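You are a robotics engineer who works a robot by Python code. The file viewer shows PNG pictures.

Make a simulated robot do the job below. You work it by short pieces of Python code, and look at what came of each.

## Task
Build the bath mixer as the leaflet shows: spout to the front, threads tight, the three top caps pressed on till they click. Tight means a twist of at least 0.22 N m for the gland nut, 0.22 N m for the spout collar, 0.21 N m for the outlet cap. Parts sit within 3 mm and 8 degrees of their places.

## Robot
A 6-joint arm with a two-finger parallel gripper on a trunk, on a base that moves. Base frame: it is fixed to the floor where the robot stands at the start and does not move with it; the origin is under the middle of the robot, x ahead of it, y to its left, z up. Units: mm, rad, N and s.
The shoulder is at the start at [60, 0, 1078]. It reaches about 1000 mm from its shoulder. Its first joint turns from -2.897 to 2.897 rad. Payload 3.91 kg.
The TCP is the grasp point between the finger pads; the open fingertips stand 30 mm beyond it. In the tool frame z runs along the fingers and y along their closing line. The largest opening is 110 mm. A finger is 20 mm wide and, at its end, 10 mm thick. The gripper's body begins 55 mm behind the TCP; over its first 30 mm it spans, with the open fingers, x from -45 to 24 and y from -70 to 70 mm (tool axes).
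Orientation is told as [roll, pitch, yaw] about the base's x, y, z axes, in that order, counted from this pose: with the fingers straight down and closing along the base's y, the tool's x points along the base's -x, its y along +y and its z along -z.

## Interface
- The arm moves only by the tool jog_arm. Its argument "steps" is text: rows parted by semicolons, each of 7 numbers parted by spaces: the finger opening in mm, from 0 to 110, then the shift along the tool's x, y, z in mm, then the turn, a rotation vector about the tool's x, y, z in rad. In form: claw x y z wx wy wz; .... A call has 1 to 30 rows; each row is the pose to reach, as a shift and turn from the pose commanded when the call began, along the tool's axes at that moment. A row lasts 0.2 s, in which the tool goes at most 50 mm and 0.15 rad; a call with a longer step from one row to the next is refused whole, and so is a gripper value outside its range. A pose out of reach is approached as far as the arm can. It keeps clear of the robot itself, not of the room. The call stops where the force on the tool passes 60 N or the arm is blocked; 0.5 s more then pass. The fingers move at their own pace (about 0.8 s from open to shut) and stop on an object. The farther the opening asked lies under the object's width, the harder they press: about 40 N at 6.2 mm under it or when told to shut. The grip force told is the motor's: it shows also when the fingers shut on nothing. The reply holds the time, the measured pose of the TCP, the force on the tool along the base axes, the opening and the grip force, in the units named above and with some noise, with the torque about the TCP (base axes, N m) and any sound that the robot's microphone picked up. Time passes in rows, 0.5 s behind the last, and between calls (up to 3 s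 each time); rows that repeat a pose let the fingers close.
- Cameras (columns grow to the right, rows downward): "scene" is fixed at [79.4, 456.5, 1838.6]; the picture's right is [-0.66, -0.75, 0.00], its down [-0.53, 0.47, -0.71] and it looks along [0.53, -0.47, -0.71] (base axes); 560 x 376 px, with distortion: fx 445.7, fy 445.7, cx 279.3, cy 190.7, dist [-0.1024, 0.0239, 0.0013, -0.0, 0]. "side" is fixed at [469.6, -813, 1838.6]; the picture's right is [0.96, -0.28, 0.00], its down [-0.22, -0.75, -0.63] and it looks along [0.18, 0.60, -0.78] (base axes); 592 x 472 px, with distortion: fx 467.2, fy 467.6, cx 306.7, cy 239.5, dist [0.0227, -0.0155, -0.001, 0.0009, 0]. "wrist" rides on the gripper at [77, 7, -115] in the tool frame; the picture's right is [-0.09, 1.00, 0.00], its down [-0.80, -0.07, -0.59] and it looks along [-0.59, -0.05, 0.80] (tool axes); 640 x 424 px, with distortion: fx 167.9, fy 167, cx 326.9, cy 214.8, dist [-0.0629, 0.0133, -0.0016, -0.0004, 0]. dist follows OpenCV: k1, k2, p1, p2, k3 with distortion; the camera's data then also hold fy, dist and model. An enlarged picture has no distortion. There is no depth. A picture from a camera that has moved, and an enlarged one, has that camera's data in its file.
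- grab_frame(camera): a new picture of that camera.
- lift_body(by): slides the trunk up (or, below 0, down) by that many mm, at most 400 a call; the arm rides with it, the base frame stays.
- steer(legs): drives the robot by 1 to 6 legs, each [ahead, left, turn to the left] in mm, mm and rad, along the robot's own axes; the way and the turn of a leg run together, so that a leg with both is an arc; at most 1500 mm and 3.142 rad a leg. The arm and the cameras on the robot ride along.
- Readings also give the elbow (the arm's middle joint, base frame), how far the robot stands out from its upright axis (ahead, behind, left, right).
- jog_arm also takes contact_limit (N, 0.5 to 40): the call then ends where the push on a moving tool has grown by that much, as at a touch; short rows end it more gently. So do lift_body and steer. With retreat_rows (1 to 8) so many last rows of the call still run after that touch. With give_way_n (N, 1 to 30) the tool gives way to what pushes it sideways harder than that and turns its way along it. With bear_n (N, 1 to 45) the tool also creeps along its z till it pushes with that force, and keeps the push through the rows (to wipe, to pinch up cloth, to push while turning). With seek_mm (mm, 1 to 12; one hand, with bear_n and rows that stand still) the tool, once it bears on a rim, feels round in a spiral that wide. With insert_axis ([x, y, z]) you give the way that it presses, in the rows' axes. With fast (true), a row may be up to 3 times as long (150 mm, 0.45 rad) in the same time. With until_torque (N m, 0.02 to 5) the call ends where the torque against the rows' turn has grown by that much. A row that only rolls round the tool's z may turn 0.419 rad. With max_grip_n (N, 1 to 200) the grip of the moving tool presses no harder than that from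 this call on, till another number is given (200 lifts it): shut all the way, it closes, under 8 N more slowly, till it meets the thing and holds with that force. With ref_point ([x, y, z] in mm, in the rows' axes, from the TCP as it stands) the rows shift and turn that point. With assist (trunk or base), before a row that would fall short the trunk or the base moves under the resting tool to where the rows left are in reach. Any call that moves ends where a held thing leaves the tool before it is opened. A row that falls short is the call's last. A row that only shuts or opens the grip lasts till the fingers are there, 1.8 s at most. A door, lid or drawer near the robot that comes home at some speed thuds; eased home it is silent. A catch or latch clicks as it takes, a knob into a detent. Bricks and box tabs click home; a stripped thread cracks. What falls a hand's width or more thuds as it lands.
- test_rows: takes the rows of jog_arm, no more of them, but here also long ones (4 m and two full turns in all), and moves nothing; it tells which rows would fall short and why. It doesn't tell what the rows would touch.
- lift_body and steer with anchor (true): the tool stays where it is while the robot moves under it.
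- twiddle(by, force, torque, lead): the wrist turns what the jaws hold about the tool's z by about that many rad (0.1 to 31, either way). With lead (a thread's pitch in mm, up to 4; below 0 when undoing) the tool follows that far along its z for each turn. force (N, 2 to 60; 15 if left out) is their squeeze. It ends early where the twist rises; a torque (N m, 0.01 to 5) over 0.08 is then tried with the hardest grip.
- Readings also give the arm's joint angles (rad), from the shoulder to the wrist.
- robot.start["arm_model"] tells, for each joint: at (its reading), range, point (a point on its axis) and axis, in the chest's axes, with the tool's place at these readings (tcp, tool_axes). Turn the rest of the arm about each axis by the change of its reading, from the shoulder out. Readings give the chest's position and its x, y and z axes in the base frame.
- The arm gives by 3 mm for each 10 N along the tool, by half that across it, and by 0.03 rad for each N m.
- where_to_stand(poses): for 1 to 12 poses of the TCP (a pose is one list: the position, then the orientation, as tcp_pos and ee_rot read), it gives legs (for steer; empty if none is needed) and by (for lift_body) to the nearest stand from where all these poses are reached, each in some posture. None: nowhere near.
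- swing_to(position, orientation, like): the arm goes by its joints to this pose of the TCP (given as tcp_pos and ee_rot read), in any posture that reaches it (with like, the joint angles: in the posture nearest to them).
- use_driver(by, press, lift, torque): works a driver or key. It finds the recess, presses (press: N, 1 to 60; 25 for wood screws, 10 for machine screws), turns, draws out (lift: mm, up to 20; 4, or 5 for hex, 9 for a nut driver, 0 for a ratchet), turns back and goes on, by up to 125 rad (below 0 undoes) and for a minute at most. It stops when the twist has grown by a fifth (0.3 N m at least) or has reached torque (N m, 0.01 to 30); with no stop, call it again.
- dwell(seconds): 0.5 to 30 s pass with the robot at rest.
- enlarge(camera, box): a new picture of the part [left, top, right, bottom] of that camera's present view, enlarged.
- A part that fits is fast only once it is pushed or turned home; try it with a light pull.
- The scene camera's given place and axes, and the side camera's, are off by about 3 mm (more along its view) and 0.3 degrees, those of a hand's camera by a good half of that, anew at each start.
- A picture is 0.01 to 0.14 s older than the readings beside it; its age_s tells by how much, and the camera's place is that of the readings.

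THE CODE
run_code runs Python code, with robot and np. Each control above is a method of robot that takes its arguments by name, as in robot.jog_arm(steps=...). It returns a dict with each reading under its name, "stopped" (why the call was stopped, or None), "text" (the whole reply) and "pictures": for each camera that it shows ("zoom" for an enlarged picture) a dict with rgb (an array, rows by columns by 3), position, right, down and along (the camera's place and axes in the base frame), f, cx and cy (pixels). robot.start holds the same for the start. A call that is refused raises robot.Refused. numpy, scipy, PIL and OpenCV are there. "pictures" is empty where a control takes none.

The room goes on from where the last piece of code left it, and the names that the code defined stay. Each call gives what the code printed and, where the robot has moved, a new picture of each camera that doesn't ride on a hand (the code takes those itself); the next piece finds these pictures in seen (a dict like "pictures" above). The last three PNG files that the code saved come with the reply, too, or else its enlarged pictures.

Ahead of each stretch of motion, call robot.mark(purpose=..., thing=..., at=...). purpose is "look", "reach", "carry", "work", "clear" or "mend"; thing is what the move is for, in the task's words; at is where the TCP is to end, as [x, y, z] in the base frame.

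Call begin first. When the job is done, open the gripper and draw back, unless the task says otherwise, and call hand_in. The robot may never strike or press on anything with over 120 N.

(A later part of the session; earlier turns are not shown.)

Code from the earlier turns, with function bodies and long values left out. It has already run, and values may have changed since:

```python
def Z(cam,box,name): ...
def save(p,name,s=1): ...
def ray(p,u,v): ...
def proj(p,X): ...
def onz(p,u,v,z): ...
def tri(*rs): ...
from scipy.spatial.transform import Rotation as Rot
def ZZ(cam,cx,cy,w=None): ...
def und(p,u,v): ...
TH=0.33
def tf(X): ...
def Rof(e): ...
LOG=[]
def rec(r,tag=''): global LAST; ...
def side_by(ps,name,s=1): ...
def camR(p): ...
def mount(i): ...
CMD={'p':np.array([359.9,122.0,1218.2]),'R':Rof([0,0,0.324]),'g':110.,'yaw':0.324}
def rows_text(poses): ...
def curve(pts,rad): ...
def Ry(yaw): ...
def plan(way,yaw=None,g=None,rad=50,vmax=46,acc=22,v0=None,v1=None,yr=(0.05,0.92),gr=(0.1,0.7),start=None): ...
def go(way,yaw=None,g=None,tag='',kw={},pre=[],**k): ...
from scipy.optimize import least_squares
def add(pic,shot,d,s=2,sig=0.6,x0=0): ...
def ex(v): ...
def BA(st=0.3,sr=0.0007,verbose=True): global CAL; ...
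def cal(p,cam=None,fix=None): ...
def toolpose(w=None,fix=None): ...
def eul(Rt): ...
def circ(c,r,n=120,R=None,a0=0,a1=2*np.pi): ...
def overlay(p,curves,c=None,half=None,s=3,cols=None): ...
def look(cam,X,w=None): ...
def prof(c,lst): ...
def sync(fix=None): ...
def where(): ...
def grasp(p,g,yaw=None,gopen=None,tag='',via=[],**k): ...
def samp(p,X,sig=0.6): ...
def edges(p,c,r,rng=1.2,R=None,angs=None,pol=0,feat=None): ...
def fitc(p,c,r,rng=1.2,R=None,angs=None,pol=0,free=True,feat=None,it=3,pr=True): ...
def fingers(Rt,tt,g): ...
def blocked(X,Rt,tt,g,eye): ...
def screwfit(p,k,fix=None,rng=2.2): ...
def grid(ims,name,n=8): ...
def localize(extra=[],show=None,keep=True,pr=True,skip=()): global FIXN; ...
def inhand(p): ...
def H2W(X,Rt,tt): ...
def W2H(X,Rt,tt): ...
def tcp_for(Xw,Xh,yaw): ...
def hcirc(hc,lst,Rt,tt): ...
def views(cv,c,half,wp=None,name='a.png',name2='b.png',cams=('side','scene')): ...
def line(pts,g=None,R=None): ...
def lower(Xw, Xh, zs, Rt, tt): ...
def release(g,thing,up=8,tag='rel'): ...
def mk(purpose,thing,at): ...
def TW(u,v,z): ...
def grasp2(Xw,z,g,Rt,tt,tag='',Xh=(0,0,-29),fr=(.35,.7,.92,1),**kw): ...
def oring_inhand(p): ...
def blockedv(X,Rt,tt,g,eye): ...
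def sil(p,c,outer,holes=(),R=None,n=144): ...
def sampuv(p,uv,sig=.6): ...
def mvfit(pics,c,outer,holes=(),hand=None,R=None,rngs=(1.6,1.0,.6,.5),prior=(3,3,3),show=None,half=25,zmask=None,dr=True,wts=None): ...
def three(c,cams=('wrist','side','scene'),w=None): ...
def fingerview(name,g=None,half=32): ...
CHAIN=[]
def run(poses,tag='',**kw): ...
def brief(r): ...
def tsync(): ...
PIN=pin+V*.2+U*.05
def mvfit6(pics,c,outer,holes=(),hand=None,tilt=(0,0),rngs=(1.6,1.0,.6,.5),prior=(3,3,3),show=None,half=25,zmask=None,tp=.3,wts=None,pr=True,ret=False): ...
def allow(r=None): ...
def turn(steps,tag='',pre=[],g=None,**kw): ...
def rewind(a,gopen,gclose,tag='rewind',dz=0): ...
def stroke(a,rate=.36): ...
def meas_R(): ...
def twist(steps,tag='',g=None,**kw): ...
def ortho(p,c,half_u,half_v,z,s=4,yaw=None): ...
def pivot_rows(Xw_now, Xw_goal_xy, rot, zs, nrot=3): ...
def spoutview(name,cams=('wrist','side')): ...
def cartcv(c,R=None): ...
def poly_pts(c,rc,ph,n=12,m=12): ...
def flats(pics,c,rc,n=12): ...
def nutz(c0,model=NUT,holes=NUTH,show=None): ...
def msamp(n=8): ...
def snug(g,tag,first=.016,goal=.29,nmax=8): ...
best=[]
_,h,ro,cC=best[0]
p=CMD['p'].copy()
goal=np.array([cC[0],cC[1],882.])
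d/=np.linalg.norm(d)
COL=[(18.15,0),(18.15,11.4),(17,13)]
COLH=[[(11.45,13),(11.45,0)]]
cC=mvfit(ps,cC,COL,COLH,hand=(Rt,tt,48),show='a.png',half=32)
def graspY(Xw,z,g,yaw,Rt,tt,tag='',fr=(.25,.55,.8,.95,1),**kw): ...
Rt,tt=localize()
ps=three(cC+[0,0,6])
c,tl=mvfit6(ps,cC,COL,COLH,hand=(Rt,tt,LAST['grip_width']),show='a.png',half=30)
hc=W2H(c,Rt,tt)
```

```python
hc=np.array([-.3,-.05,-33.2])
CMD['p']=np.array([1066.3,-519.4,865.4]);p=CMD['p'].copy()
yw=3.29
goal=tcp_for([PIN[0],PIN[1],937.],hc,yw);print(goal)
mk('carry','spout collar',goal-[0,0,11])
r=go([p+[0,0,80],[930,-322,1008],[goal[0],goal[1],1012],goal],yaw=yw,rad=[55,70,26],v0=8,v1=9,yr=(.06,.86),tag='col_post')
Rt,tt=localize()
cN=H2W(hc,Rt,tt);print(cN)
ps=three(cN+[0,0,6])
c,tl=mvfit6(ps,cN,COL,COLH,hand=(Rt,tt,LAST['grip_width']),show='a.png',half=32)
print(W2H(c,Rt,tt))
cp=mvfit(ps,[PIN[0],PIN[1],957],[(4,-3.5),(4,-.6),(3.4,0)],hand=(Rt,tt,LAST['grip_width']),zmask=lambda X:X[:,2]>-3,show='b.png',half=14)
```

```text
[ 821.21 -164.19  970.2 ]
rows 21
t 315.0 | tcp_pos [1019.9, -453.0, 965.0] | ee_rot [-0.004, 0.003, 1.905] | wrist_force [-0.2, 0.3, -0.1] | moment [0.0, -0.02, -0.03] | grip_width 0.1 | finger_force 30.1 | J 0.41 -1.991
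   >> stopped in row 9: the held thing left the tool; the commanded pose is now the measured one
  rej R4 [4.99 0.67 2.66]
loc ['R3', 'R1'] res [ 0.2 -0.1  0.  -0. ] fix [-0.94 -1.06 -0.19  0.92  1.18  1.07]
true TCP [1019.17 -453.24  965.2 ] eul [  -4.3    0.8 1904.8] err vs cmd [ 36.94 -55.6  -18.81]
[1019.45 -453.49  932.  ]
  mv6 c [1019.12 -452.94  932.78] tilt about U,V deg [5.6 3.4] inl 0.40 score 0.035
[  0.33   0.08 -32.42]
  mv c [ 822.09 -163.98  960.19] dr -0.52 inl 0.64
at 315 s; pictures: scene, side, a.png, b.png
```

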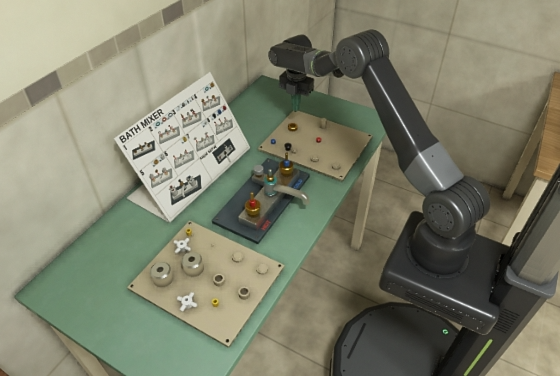

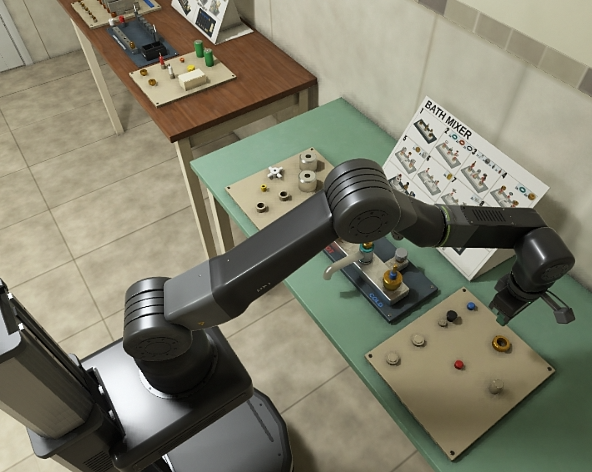

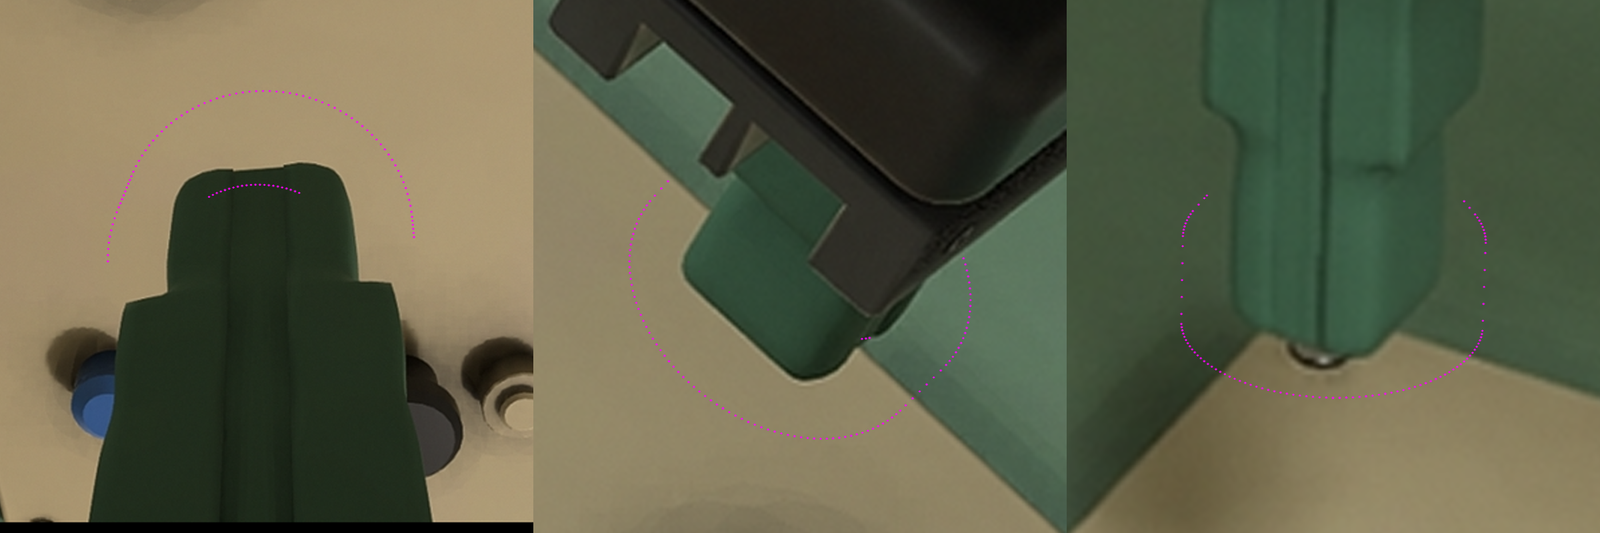

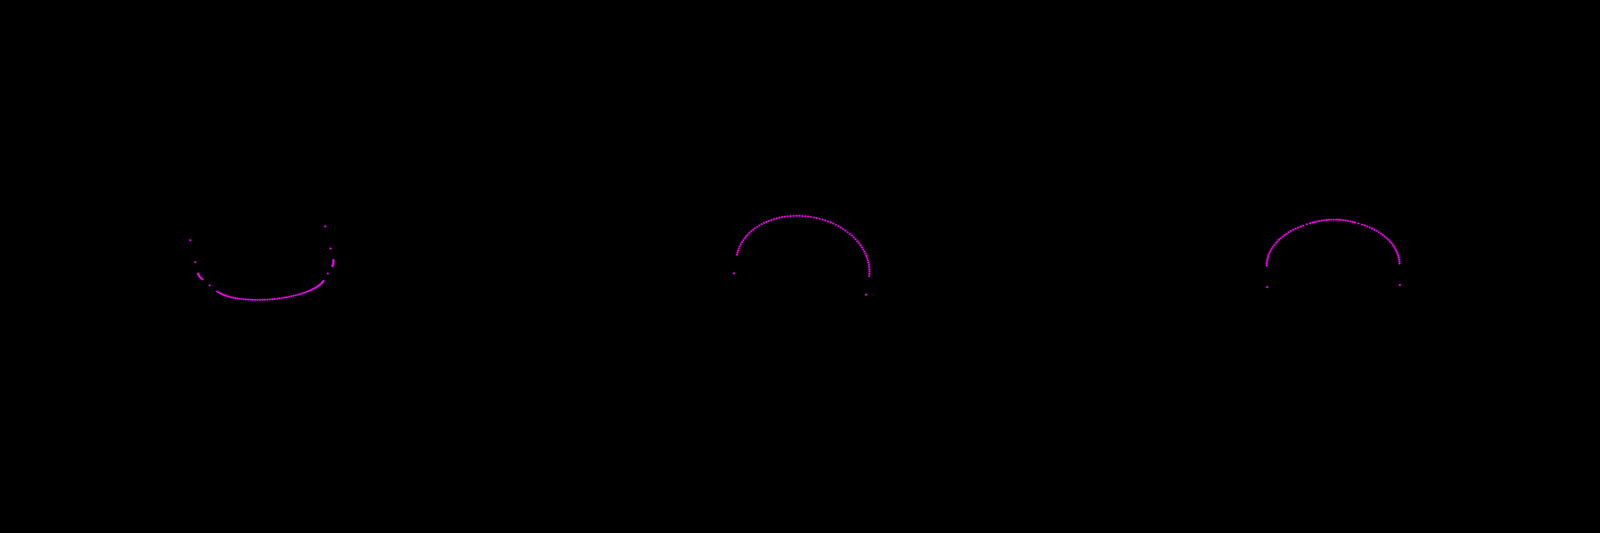

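```python
print(LAST['text'])
p=cal(ZZ('side',501,344));
# ray to tray top
def hit(p,uv,z):
    best=np.array([1030,-470,z],float)
    so=least_squares(lambda x:proj(p,np.r_[x,z])-uv,best[:2]);return np.r_[so.x,z]
full=cal(seen['side'],'side');c0=hit(full,np.array([501.,343.]),841);print(c0)
ps=three(c0)
side_by([overlay(q,[],c0,40) for q in ps],'a.png',.66)
save(ZZ('side',460,365,220),'b.png',2)
```

```text
t: 315.0
tcp_pos: [1019.9, -453.0, 965.0]
ee_rot: [-0.004, 0.003, 1.905]
wrist_force: [-0.2, 0.3, -0.1]
moment: [0.0, -0.02, -0.03]
grip_width: 0.1
finger_force: 30.1
joint angles: [0.41, 1.105, 0.0, 0.735, -0.002, 1.297, -1.991]
elbow: [687.5, -359.5, 1317.1]
joints allow a turn about the tool's z of: [4.887, -0.873]
trunk travel left (down, up): [-493.0, 47.0]
robot x, y, heading: [268.7, -346.5, 0.323]
stands out: [749.0, 280.0, 280.0, 442.0]
chest position: [275.0, -346.8, 1077.9]
chest axes: [[0.9479, 0.3186, -0.002], [-0.3186, 0.9479, 0.0013], [0.0023, -0.0006, 1.0]]
stopped in row 9: the held thing left the tool; the commanded pose is now the measured one
[1045.11 -465.25  841.  ]
at 315 s; pictures: a.png, b.png
```

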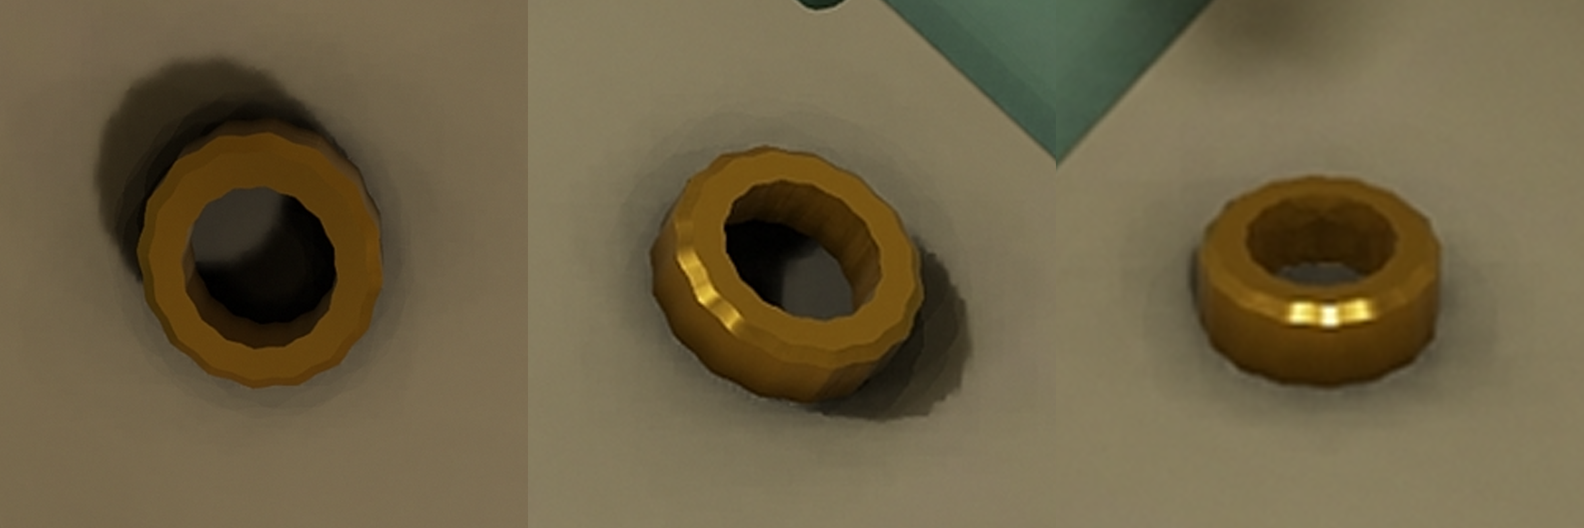

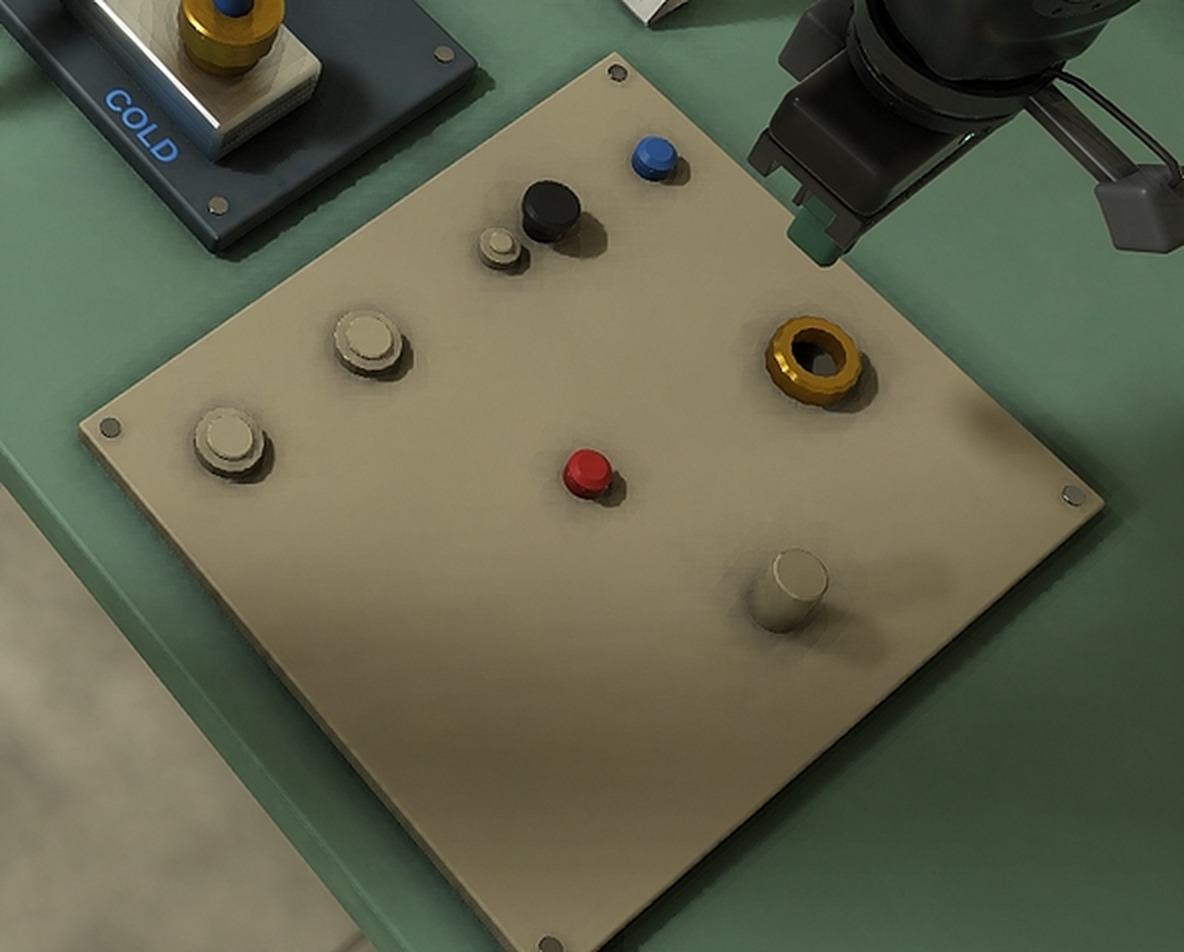

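```python
cC2=mvfit(ps,[c0[0],c0[1],831.8],COL,COLH,show='a.png',half=28,rngs=(3,1.6,1,.6,.5))
def flute(p,c,z,r,n=16):
    a,rr,g=edges(cal(p),np.r_[c[:2],z],r,.9,np.eye(3),None,0,None)
    m=g>np.percentile(g,25);A=np.c_[np.ones(m.sum()),np.cos(a[m]),np.sin(a[m]),np.cos(n*a[m]),np.sin(n*a[m])]
    x=least_squares(lambda x:A@x-rr[m],np.r_[r,0,0,0,0],loss='cauchy',f_scale=.1).x
    return np.degrees(np.arctan2(x[4],x[3])/n)%(360/n),np.hypot(x[3],x[4]),x[:3],len(a)
for q in ps: print(flute(q,cC2,cC2[2]+13,11.45))
print(flats(ps,cC2+[0,0,.3],18.5,n=16))
save(ortho(ps[0],cC2,22,22,cC2[2]+13,s=20,yaw=TH),'b.png')
for g,p_,R_ in CHAIN[-1]['poses'][:10]: print((p_-CHAIN[-1]['p0']).round(1),round(np.hypot(*(p_-CHAIN[-1]['p0'])[:2]),1),round(np.degrees(eul(R_)[2]-1.383),1))
print(np.hypot(*(cC2-cC)[:2]),(cC2-cC))
```

```text
mv c [1045.58 -465.33  831.98] dr -0.07 inl 0.48
(np.float64(7.331878174337033), np.float64(0.14350432051846973), array([11.46, -0.04,  0.03]), 120)
(np.float64(7.0227042062311575), np.float64(0.1420139943312949), array([11.45,  0.02,  0.34]), 120)
(np.float64(7.623188863270573), np.float64(0.10741826418527638), array([11.4 , -0.01, -0.38]), 120)
  flats at 18.0 0.466 0.385
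  flats at 17.5 0.769 0.612
  flats at 18.0 0.423 0.394
0.3141592653589793
[0.  0.  5.2] 0.0 0.0
[ 0.   0.  17.7] 0.0 0.0
[-0.4  0.6 37.6] 0.8 1.4
[-5.1  7.4 63.3] 9.0 8.3
[-17.3  25.1  84.7] 30.5 16.1
[-33.6  48.6  95.4] 59.1 23.9
[-50.4  73.  103.1] 88.7 31.8
[-67.2  97.4 110.9] 118.3 39.6
[-84.1 121.8 118.6] 148.0 47.4
[-100.9  146.1  126.3] 177.6 55.2
57.88315629874287 [-20.52  54.12  -0.2 ]
at 315 s; pictures: a.png, b.png
```

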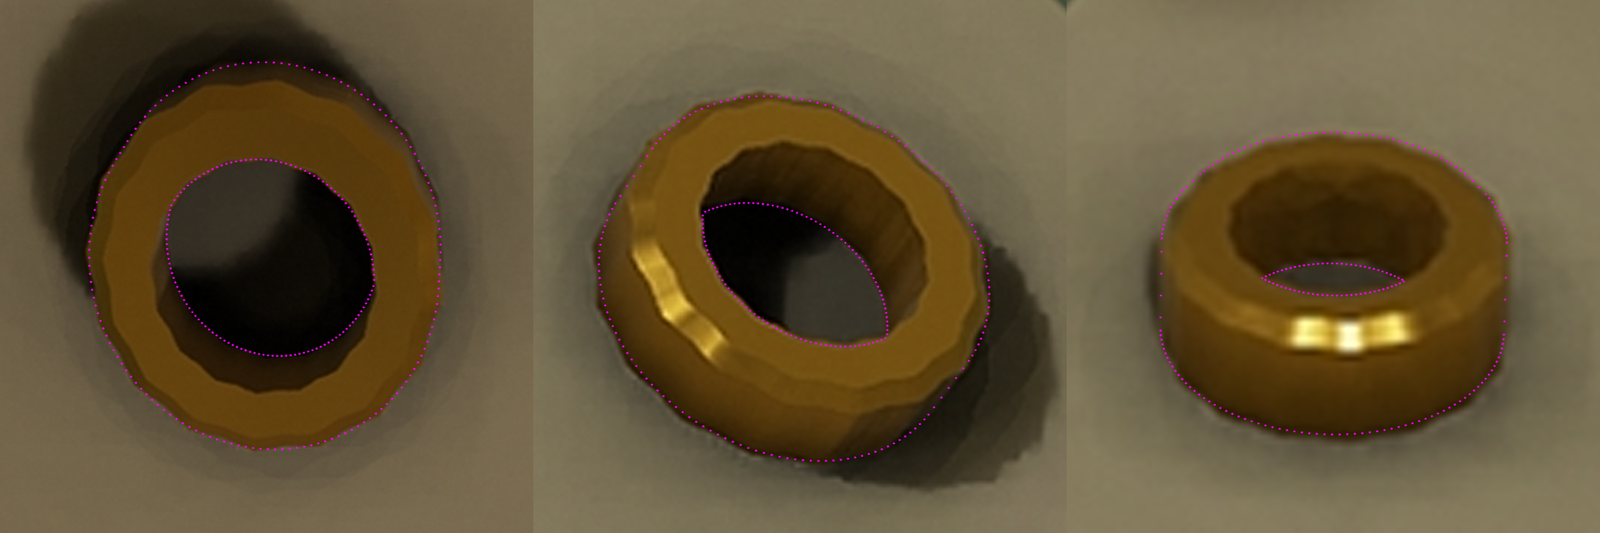

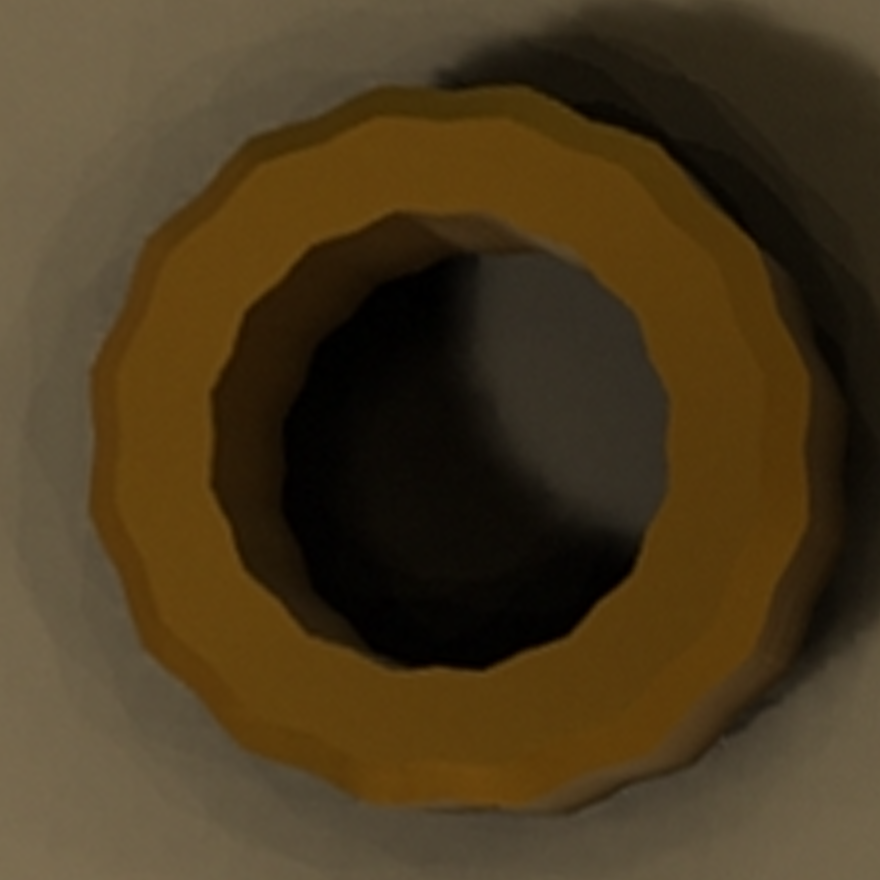

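```python
cC=cC2.copy()
CMD['R']=meas_R();CMD['yaw']=eul(CMD['R'])[2];tsync();p=CMD['p'].copy();print(eul(CMD['R']),p)
mk('mend','spout collar',[cC[0],cC[1],862.6])
goal=np.array([cC[0],cC[1],881.])
r=go([[goal[0],goal[1],925],goal],yaw=1.959,g=48,rad=30,gr=(0,.5),v1=12,vmax=26,tag='hov_col2')
Rt,tt=localize()
ps=three(cC+[0,0,6])
cC=mvfit(ps,cC,COL,COLH,hand=(Rt,tt,48),show='a.png',half=32)
print(W2H(cC,Rt,tt),LAST['grip_width'])
print(flute(ps[0],cC,cC[2]+13,11.45))
```

```text
[-0.   0.   1.9] [1019.17 -453.24  965.2 ]
rows 5
t 316.3 | tcp_pos [1046.6, -464.4, 881.8] | ee_rot [0.0, 0.005, 1.958] | wrist_force [-0.9, 0.0, -1.0] | moment [0.05, 0.01, -0.01] | grip_width 47.5 | finger_force 0.1 | J 0.424 -2.054
loc ['R3'] res [ 0.1 -0.1] fix [-1.02 -1.33 -0.2   0.62  0.7   0.97]
true TCP [1045.11 -465.6   881.84] eul [  -0.3    3.7 1955.2] err vs cmd [-0.47 -0.27  0.84]
  mv c [1045.2  -465.27  832.42] dr 0.06 inl 0.44
[  0.46  -0.19 -49.42] 47.5
(np.float64(6.808582230090255), np.float64(0.14491406410274826), array([11.5 , -0.09,  0.22]), 120)
at 316 s; pictures: scene, side, a.png
```

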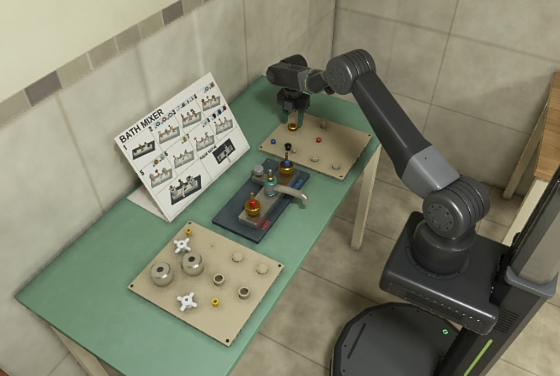

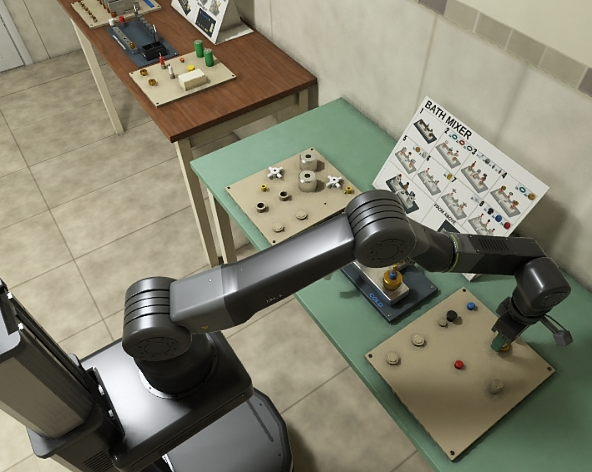

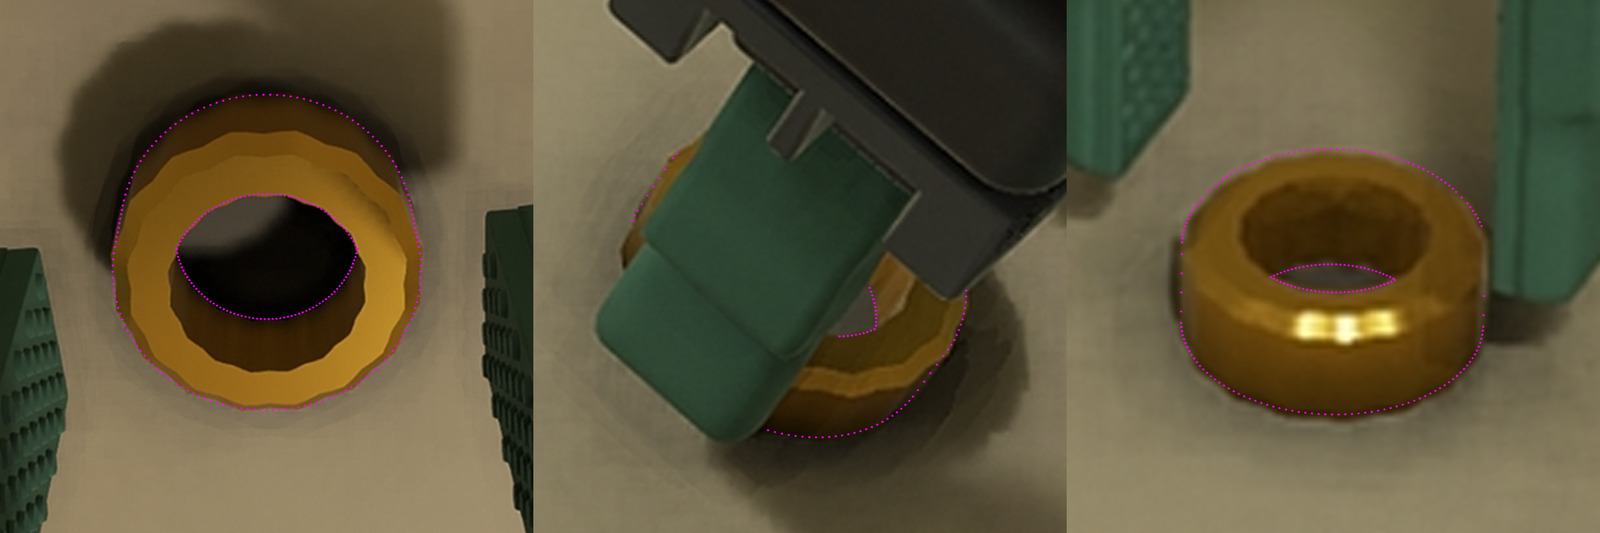

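```python
r=graspY(cC,862.8,0,1.955,Rt,tt,'grasp_col2')
Rt,tt=localize()
ps=three(cC+[0,0,6])
c,tl=mvfit6(ps,cC,COL,COLH,hand=(Rt,tt,LAST['grip_width']),show='a.png',half=30)
hc=W2H(c,Rt,tt);print(hc)
def inhand(model,holes,h0,zc=6,show=None,half=28):
    Rt,tt=toolpose(fix=CAL['shot'].get(len(LOG)-1));c0=H2W(h0,Rt,tt)
    ps=three(c0+[0,0,zc],cams=('wrist',))
    c,tl=mvfit6(ps,c0,model,holes,hand=(Rt,tt,LAST['grip_width']),show=show,half=half,pr=False)
    t3=W2H(tt+np.r_[tl,0],Rt,tt)
    print('  in hand',W2H(c,Rt,tt).round(2),'tilt fwd/left deg',np.degrees(t3[:2]).round(1));return W2H(c,Rt,tt),ps[0]
h0,w0=inhand(COL,COLH,hc)
```

```text
t 318.3 | tcp_pos [1046.9, -464.1, 862.4] | ee_rot [0.003, -0.001, 1.96] | wrist_force [-0.8, -0.7, 0.6] | moment [0.03, 0.0, 0.02] | grip_width 34.9 | finger_force 40.2 | J 0.422 -2.054
loc ['R3'] res [ 0.2 -0.1] fix [-2.   -1.72 -0.31  0.54  0.8   1.12]
true TCP [1045.4  -465.03  862.64] eul [   4.7    0.6 1957.4] err vs cmd [ 0.21  0.23 -0.16]
  mv6 c [1045.32 -464.98  832.8 ] tilt about U,V deg [-0.2  0.4] inl 0.53 score 0.531
[  0.1   -0.09 -29.83]
  in hand [ -0.42  -0.03 -29.01] tilt fwd/left deg [0.3 0.6]
at 318 s; pictures: scene, side, a.png
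```

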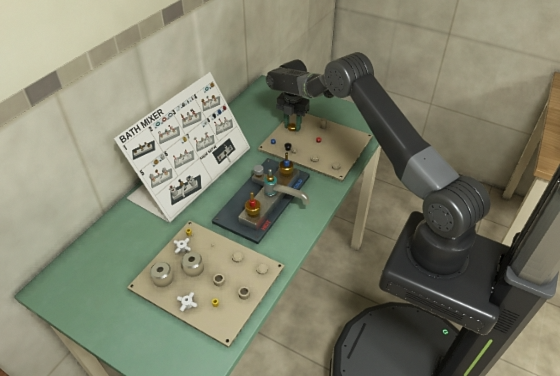

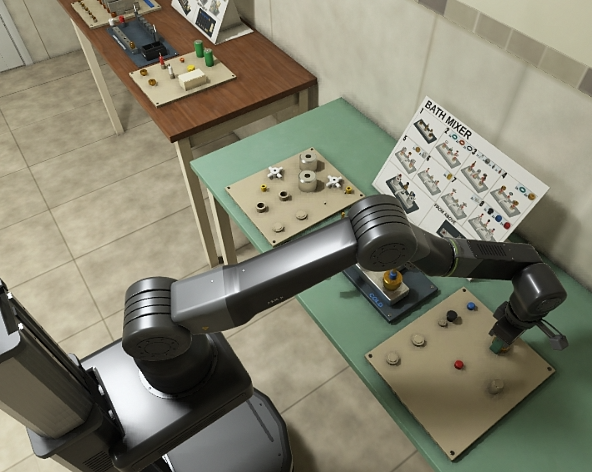

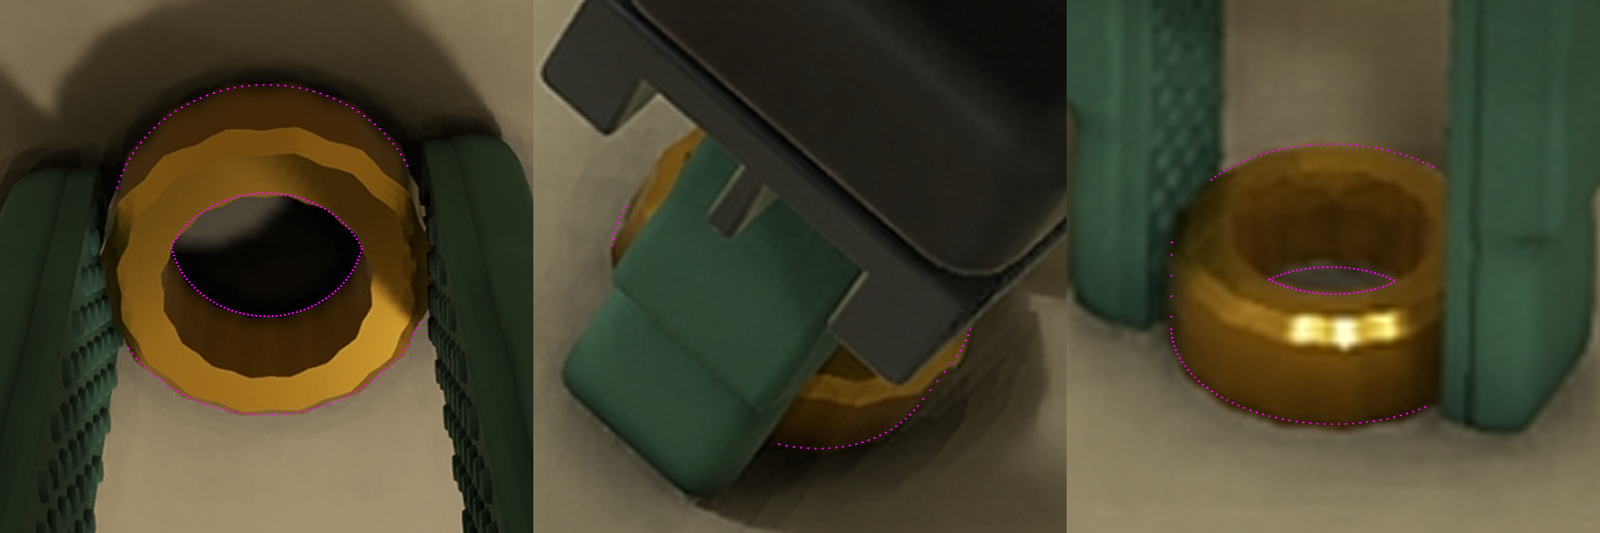

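```python
print('flute',flute(w0,c,c[2]+13,11.45),'closing mod 22.5',(np.degrees(eul(Rt)[2])+90)%22.5)
tsync();p=CMD['p'].copy()
mk('carry','spout collar',tcp_for([PIN[0],PIN[1],925.5],hc,3.29))
r=run(line([p+[0,0,2.5],p+[0,0,6],p+[0,0,8]]),'col_lift')
h1,w1=inhand(COL,COLH,h0)
r=robot.dwell(seconds=1.5);rec(r,'dwell');print(r['grip_width'],r['moment'])
h2,w2=inhand(COL,COLH,h1,show='a.png')
side_by([w0,w1,w2],'b.png',.8)
```

```text
flute (np.float64(7.761386045609231), np.float64(0.15182763251475245), array([11.52, -0.06,  0.17]), 120) closing mod 22.5 22.153011542456085
t 319.2 | tcp_pos [1046.8, -464.3, 870.7] | ee_rot [0.001, 0.001, 1.96] | wrist_force [-0.4, -0.2, -0.7] | moment [-0.03, 0.01, -0.02] | grip_width 34.9 | finger_force 39.7 | J 0.422 -2.054
  in hand [ -0.4    0.04 -28.82] tilt fwd/left deg [-0.2  0.4]
34.9 [-0.01, -0.01, 0.0]
  in hand [ -0.42   0.05 -28.82] tilt fwd/left deg [-0.3  0.4]
at 321 s; pictures: scene, side, a.png, b.png
```

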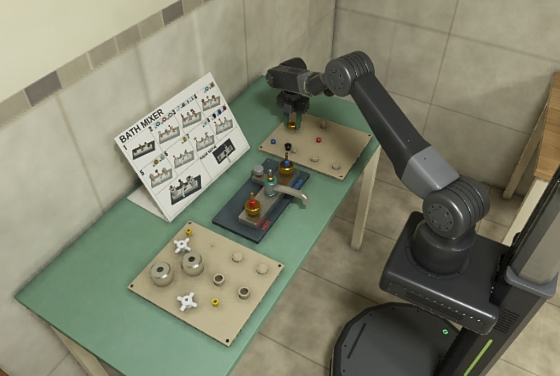

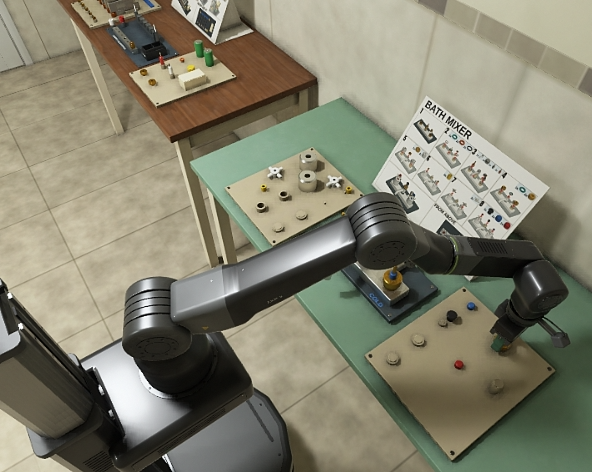

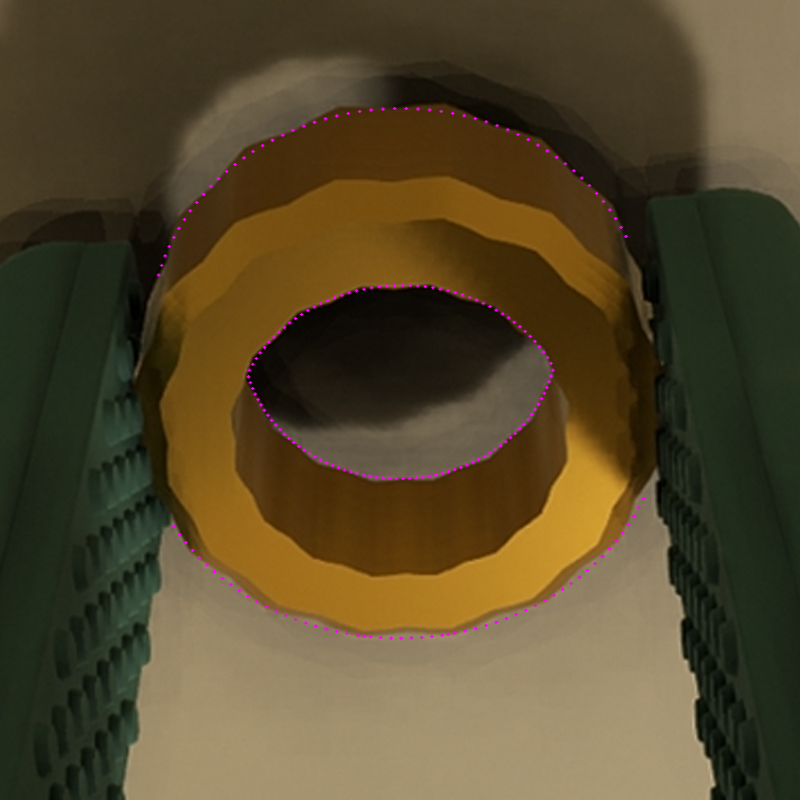

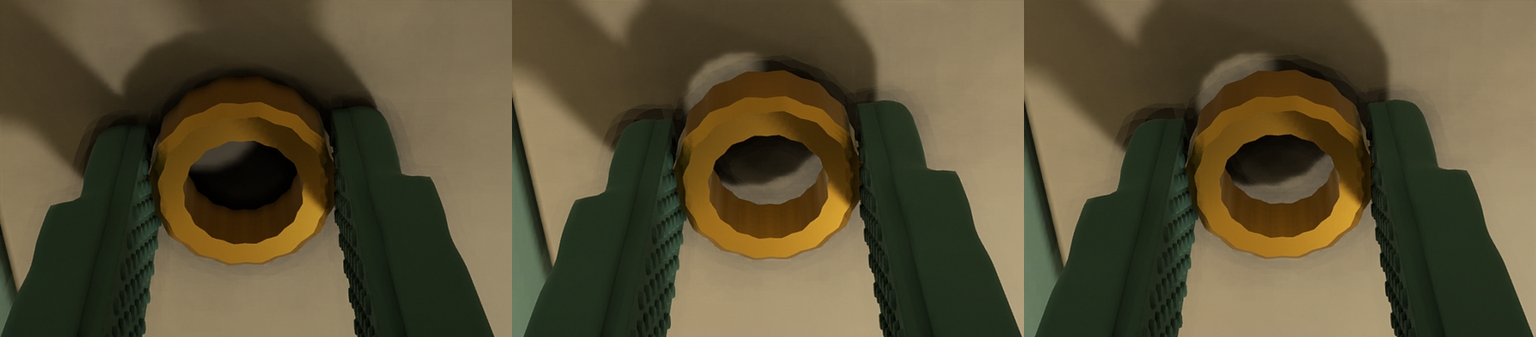

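```python
hc=np.array([0.1,-.05,-29.9])
p=CMD['p'].copy()
yw=3.29
goal=tcp_for([PIN[0],PIN[1],937.],hc,yw);print(goal)
r=go([p+[0,0,50],[915,-290,1004],[goal[0],goal[1],1008],goal],yaw=yw,rad=[45,60,26],v0=9,v1=9,yr=(.06,.86),tag='col_post')
Rt,tt=localize()
cN=H2W(hc,Rt,tt);print(cN)
if not r['stopped']:
    ps=three(cN+[0,0,6])
    c,tl=mvfit6(ps,cN,COL,COLH,hand=(Rt,tt,LAST['grip_width']),show='a.png',half=32)
    print(W2H(c,Rt,tt));inhand(COL,COLH,h2)
    cp=mvfit(ps,[PIN[0],PIN[1],957],[(4,-3.5),(4,-.6),(3.4,0)],hand=(Rt,tt,LAST['grip_width']),zmask=lambda X:X[:,2]>-3,show='b.png',half=14)
```

```text
[ 821.6  -164.13  966.9 ]
rows 16
t 324.9 | tcp_pos [820.9, -163.3, 966.8] | ee_rot [-0.004, -0.004, -2.991] | wrist_force [0.4, 0.1, -0.3] | moment [0.0, 0.02, 0.02] | grip_width 34.9 | finger_force 39.5 | J -0.122 -2.85
  rej scrCF [4.38 0.49 0.13]
  rej scrHF [4.07 0.48 1.03]
  rej L1 [5.16 0.53 1.98]
loc ['scrCB', 'scrHB', 'L3', 'R1', 'R4'] res [-0.2 -0.3  1.  -1.2 -0.5  0.7  0.5  1.1 -0.3 -0.2] fix [ 0.42 -1.   -0.43 -0.41 -0.73 -0.33]
true TCP [ 819.69 -162.88  966.48] eul [   -4.9    -3.2 -2991. ] err vs cmd [-1.91  1.25 -0.42]
[ 819.47 -162.71  936.58]
  mv6 c [ 819.98 -162.81  936.62] tilt about U,V deg [-0.5 -1.7] inl 0.45 score 0.517
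[ -0.39   0.13 -29.86]
  in hand [ -0.73  -0.18 -29.31] tilt fwd/left deg [-0.9  2.1]
  mv c [ 822.02 -164.32  958.52] dr -0.04 inl 0.93
at 325 s; pictures: scene, side, a.png, b.png
```

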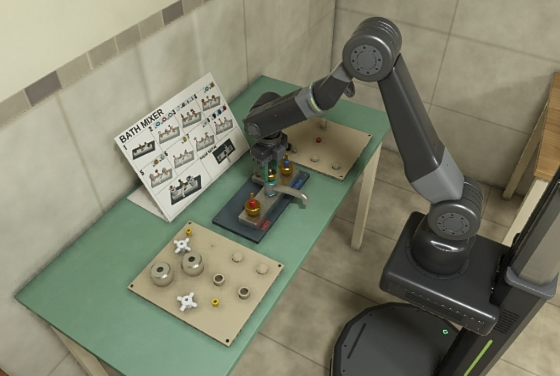

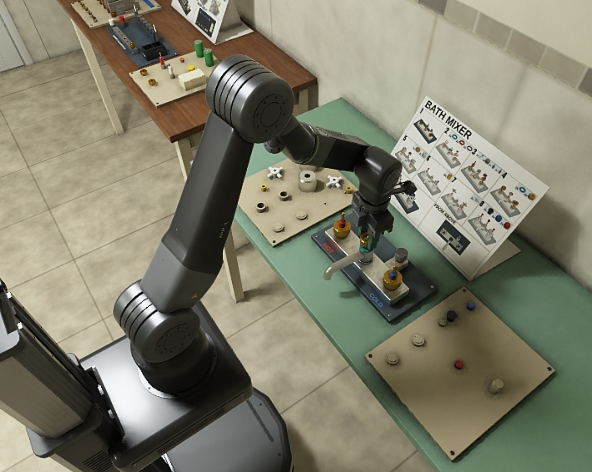

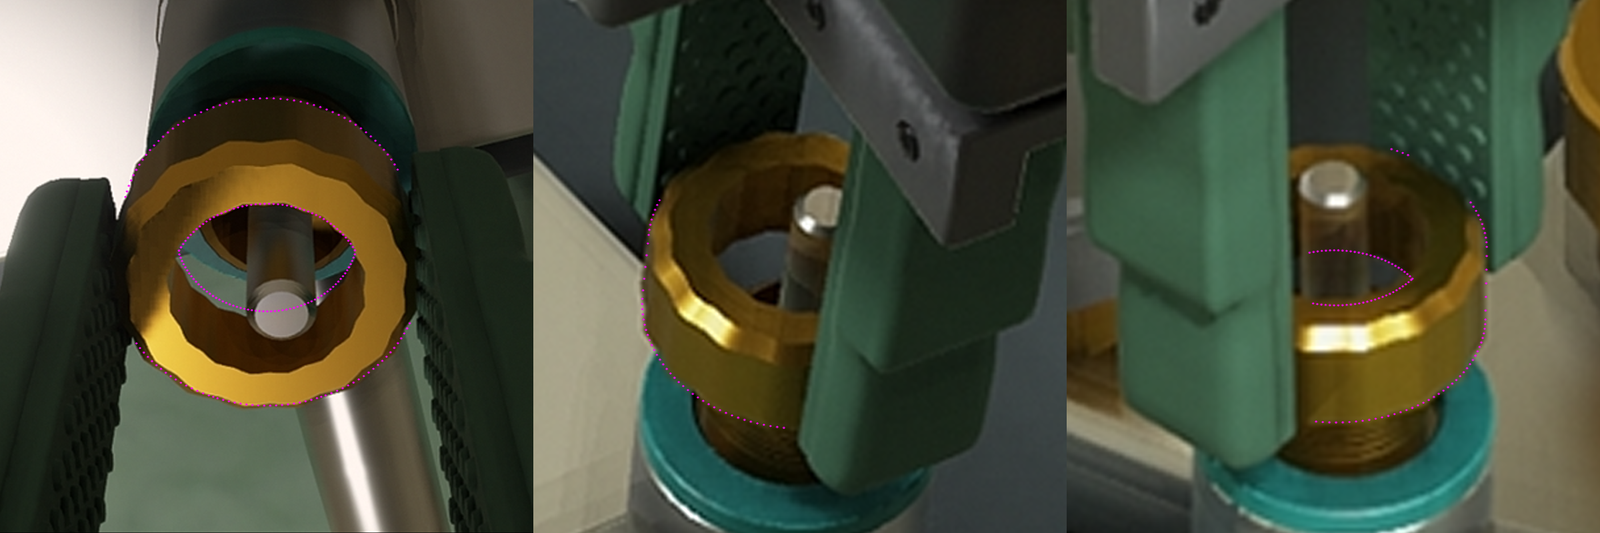

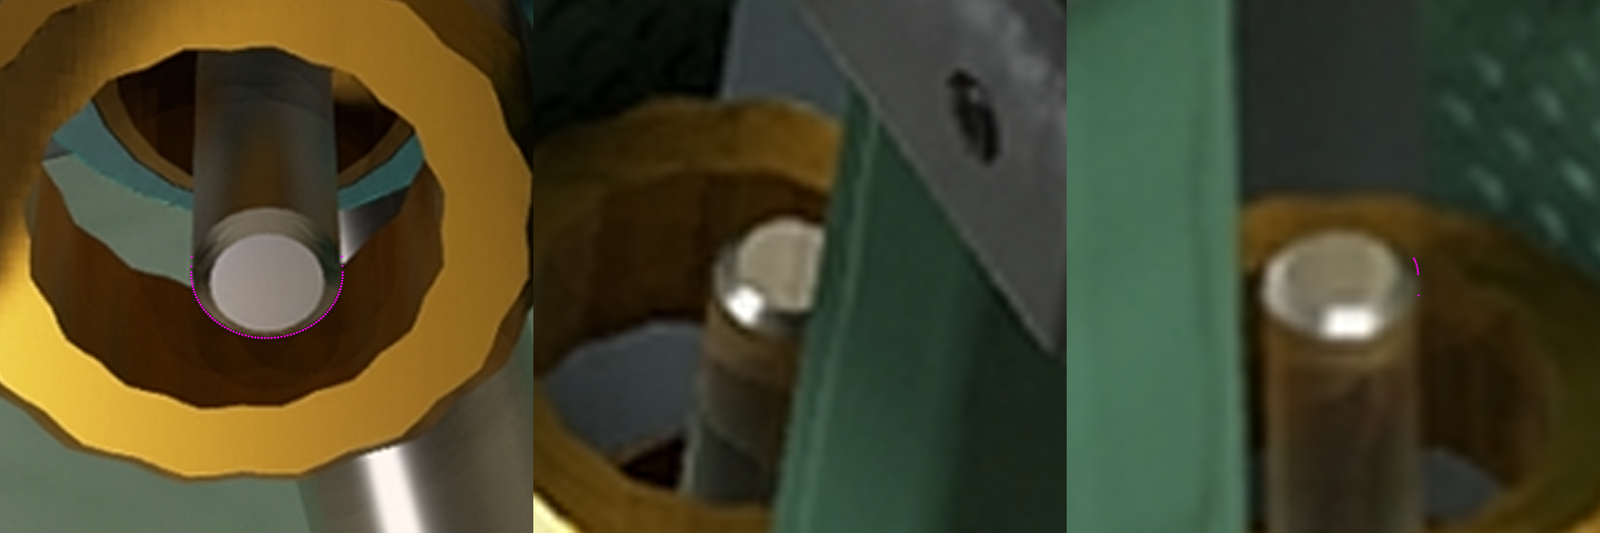

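```python
hc=np.array([-.2,0,-29.9]);tsync()
z0=tt[2]
tgt=np.array([821.55,-164.2,0])
zs=[z0-.6,z0-2,z0-3.5,z0-5,z0-6.5,z0-8,z0-9.3,z0-10.5,z0-11.5,z0-12.5,z0-13.5,z0-14.5]
r=run(lower(tgt,hc,zs,Rt,tt),'col_set',contact_limit=4)
Rt,tt=localize()
cN=H2W(hc,Rt,tt);print(cN)
ps=three(cN+[0,0,6])
c,tl=mvfit6(ps,cN,COL,COLH,hand=(Rt,tt,LAST['grip_width']),show='a.png',half=32)
print(W2H(c,Rt,tt))
```

```text
xy corr [ 1.78 -1.48]
t 326.9 | tcp_pos [824.3, -166.3, 961.5] | ee_rot [-0.006, -0.004, -2.992] | wrist_force [-0.7, 0.8, 0.1] | moment [0.0, 0.01, 0.02] | grip_width 34.9 | finger_force 40.4 | J -0.115 -2.857
   >> stopped in row 7: the force on the tool changed by as much as was asked; the commanded pose now lies on the row's line, as far along as the tool got
  rej scrCF [4.01 0.48 0.61]
  rej scrHF [4.38 0.37 0.88]
  rej L3 [4.95 0.8  3.6 ]
loc ['scrCB', 'scrHB', 'R1', 'R4', 'L1'] res [-0.  -0.2 -0.1 -0.2  0.6  1.6 -0.5 -0.3  0.6  0. ] fix [-0.92 -1.97 -0.39 -0.44 -0.06 -0.43]
true TCP [ 823.18 -165.78  960.73] eul [   -5.3    -4.6 -2991.6] err vs cmd [ 1.71 -1.42  3.55]
[ 823.22 -165.61  930.83]
  mv6 c [ 823.17 -165.82  930.79] tilt about U,V deg [-0.7 -0.8] inl 0.45 score 0.514
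[ -0.12   0.2  -29.94]
at 327 s; pictures: scene, side, a.png
```

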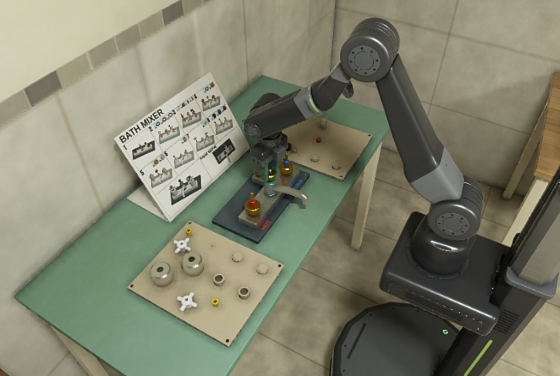

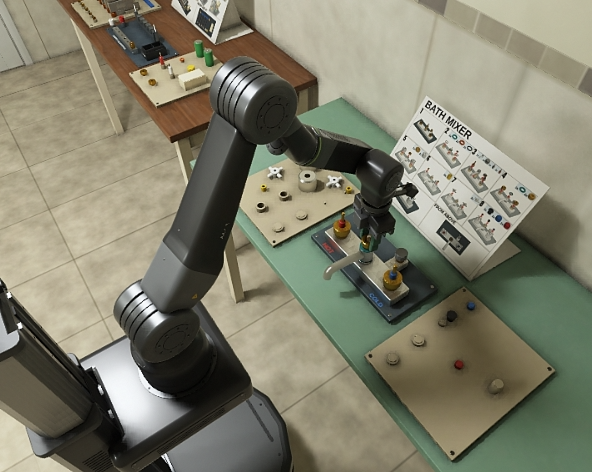

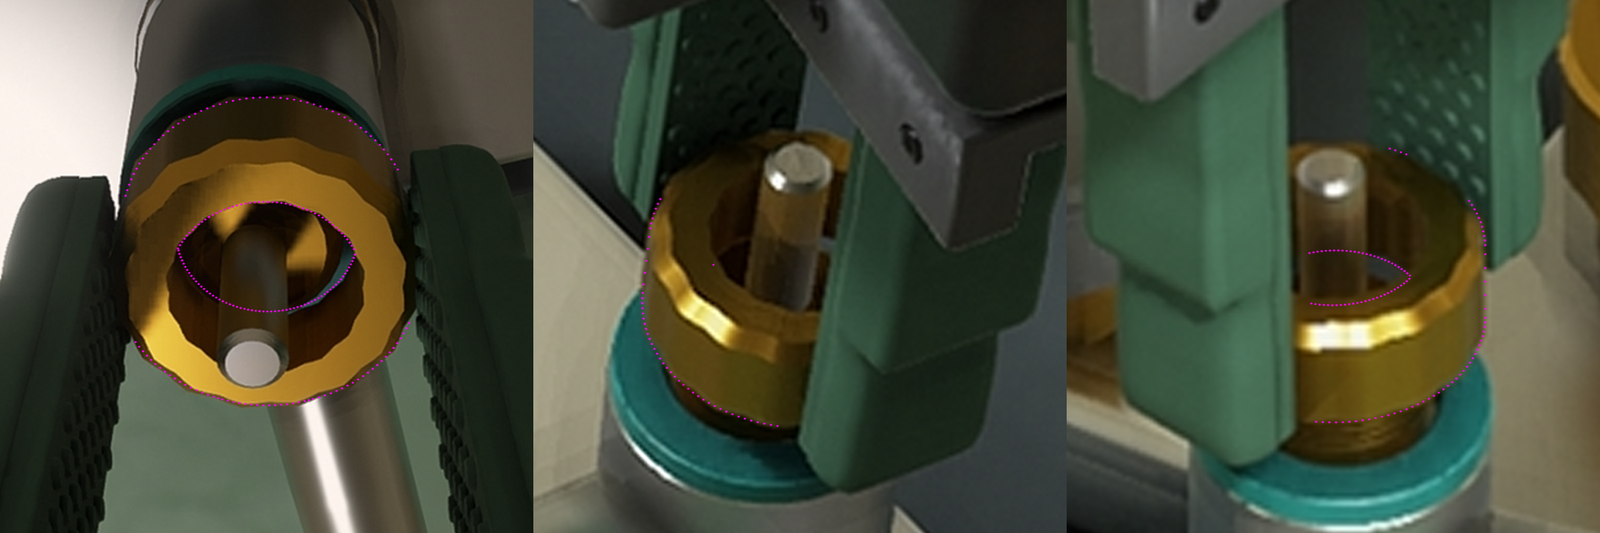

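```python
hc=np.array([-.15,.1,-29.9]);tsync()
z0=tt[2]
zs=[z0-.1,z0-.5,z0-1.2,z0-2.2,z0-3.3,z0-4.4,z0-5.4,z0-6.4,z0-7.4,z0-8.4]
r=run(lower(tgt,hc,zs,Rt,tt),'col_set2',contact_limit=5)
Rt,tt=localize()
cN=H2W(hc,Rt,tt);print(cN)
ps=three(cN+[0,0,6])
c,tl=mvfit6(ps,cN,COL,COLH,hand=(Rt,tt,LAST['grip_width']),show='a.png',half=32)
print(W2H(c,Rt,tt))
```

```text
xy corr [-1.64  1.52]
t 329.2 | tcp_pos [822.6, -163.5, 955.7] | ee_rot [-0.004, -0.004, -2.992] | wrist_force [-0.6, 2.2, -0.5] | moment [0.01, -0.04, 0.05] | grip_width 35.0 | finger_force 40.4 | J -0.119 -2.854
   >> stopped in row 9: the force on the tool changed by as much as was asked; the commanded pose now lies on the row's line, as far along as the tool got
  rej scrCF [4.07 0.49 0.39]
  rej scrHF [4.28 0.45 0.84]
  rej L3 [4.96 0.77 3.83]
loc ['scrCB', 'scrHB', 'R1', 'R4', 'L1'] res [-0.  -0.5  0.1 -0.1  0.4  2.2 -0.6 -0.1  0.6  0. ] fix [-0.54 -2.04 -0.83  0.67 -1.05  0.55]
true TCP [ 821.59 -164.53  955.58] eul [   -4.7    -4.5 -2991.5] err vs cmd [ 0.04 -0.27  2.25]
[ 821.6  -164.48  925.68]
  mv6 c [ 821.72 -164.49  925.11] tilt about U,V deg [-1.4 -2.2] inl 0.47 score 0.471
[ -0.27   0.12 -30.47]
at 329 s; pictures: scene, side, a.png
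```

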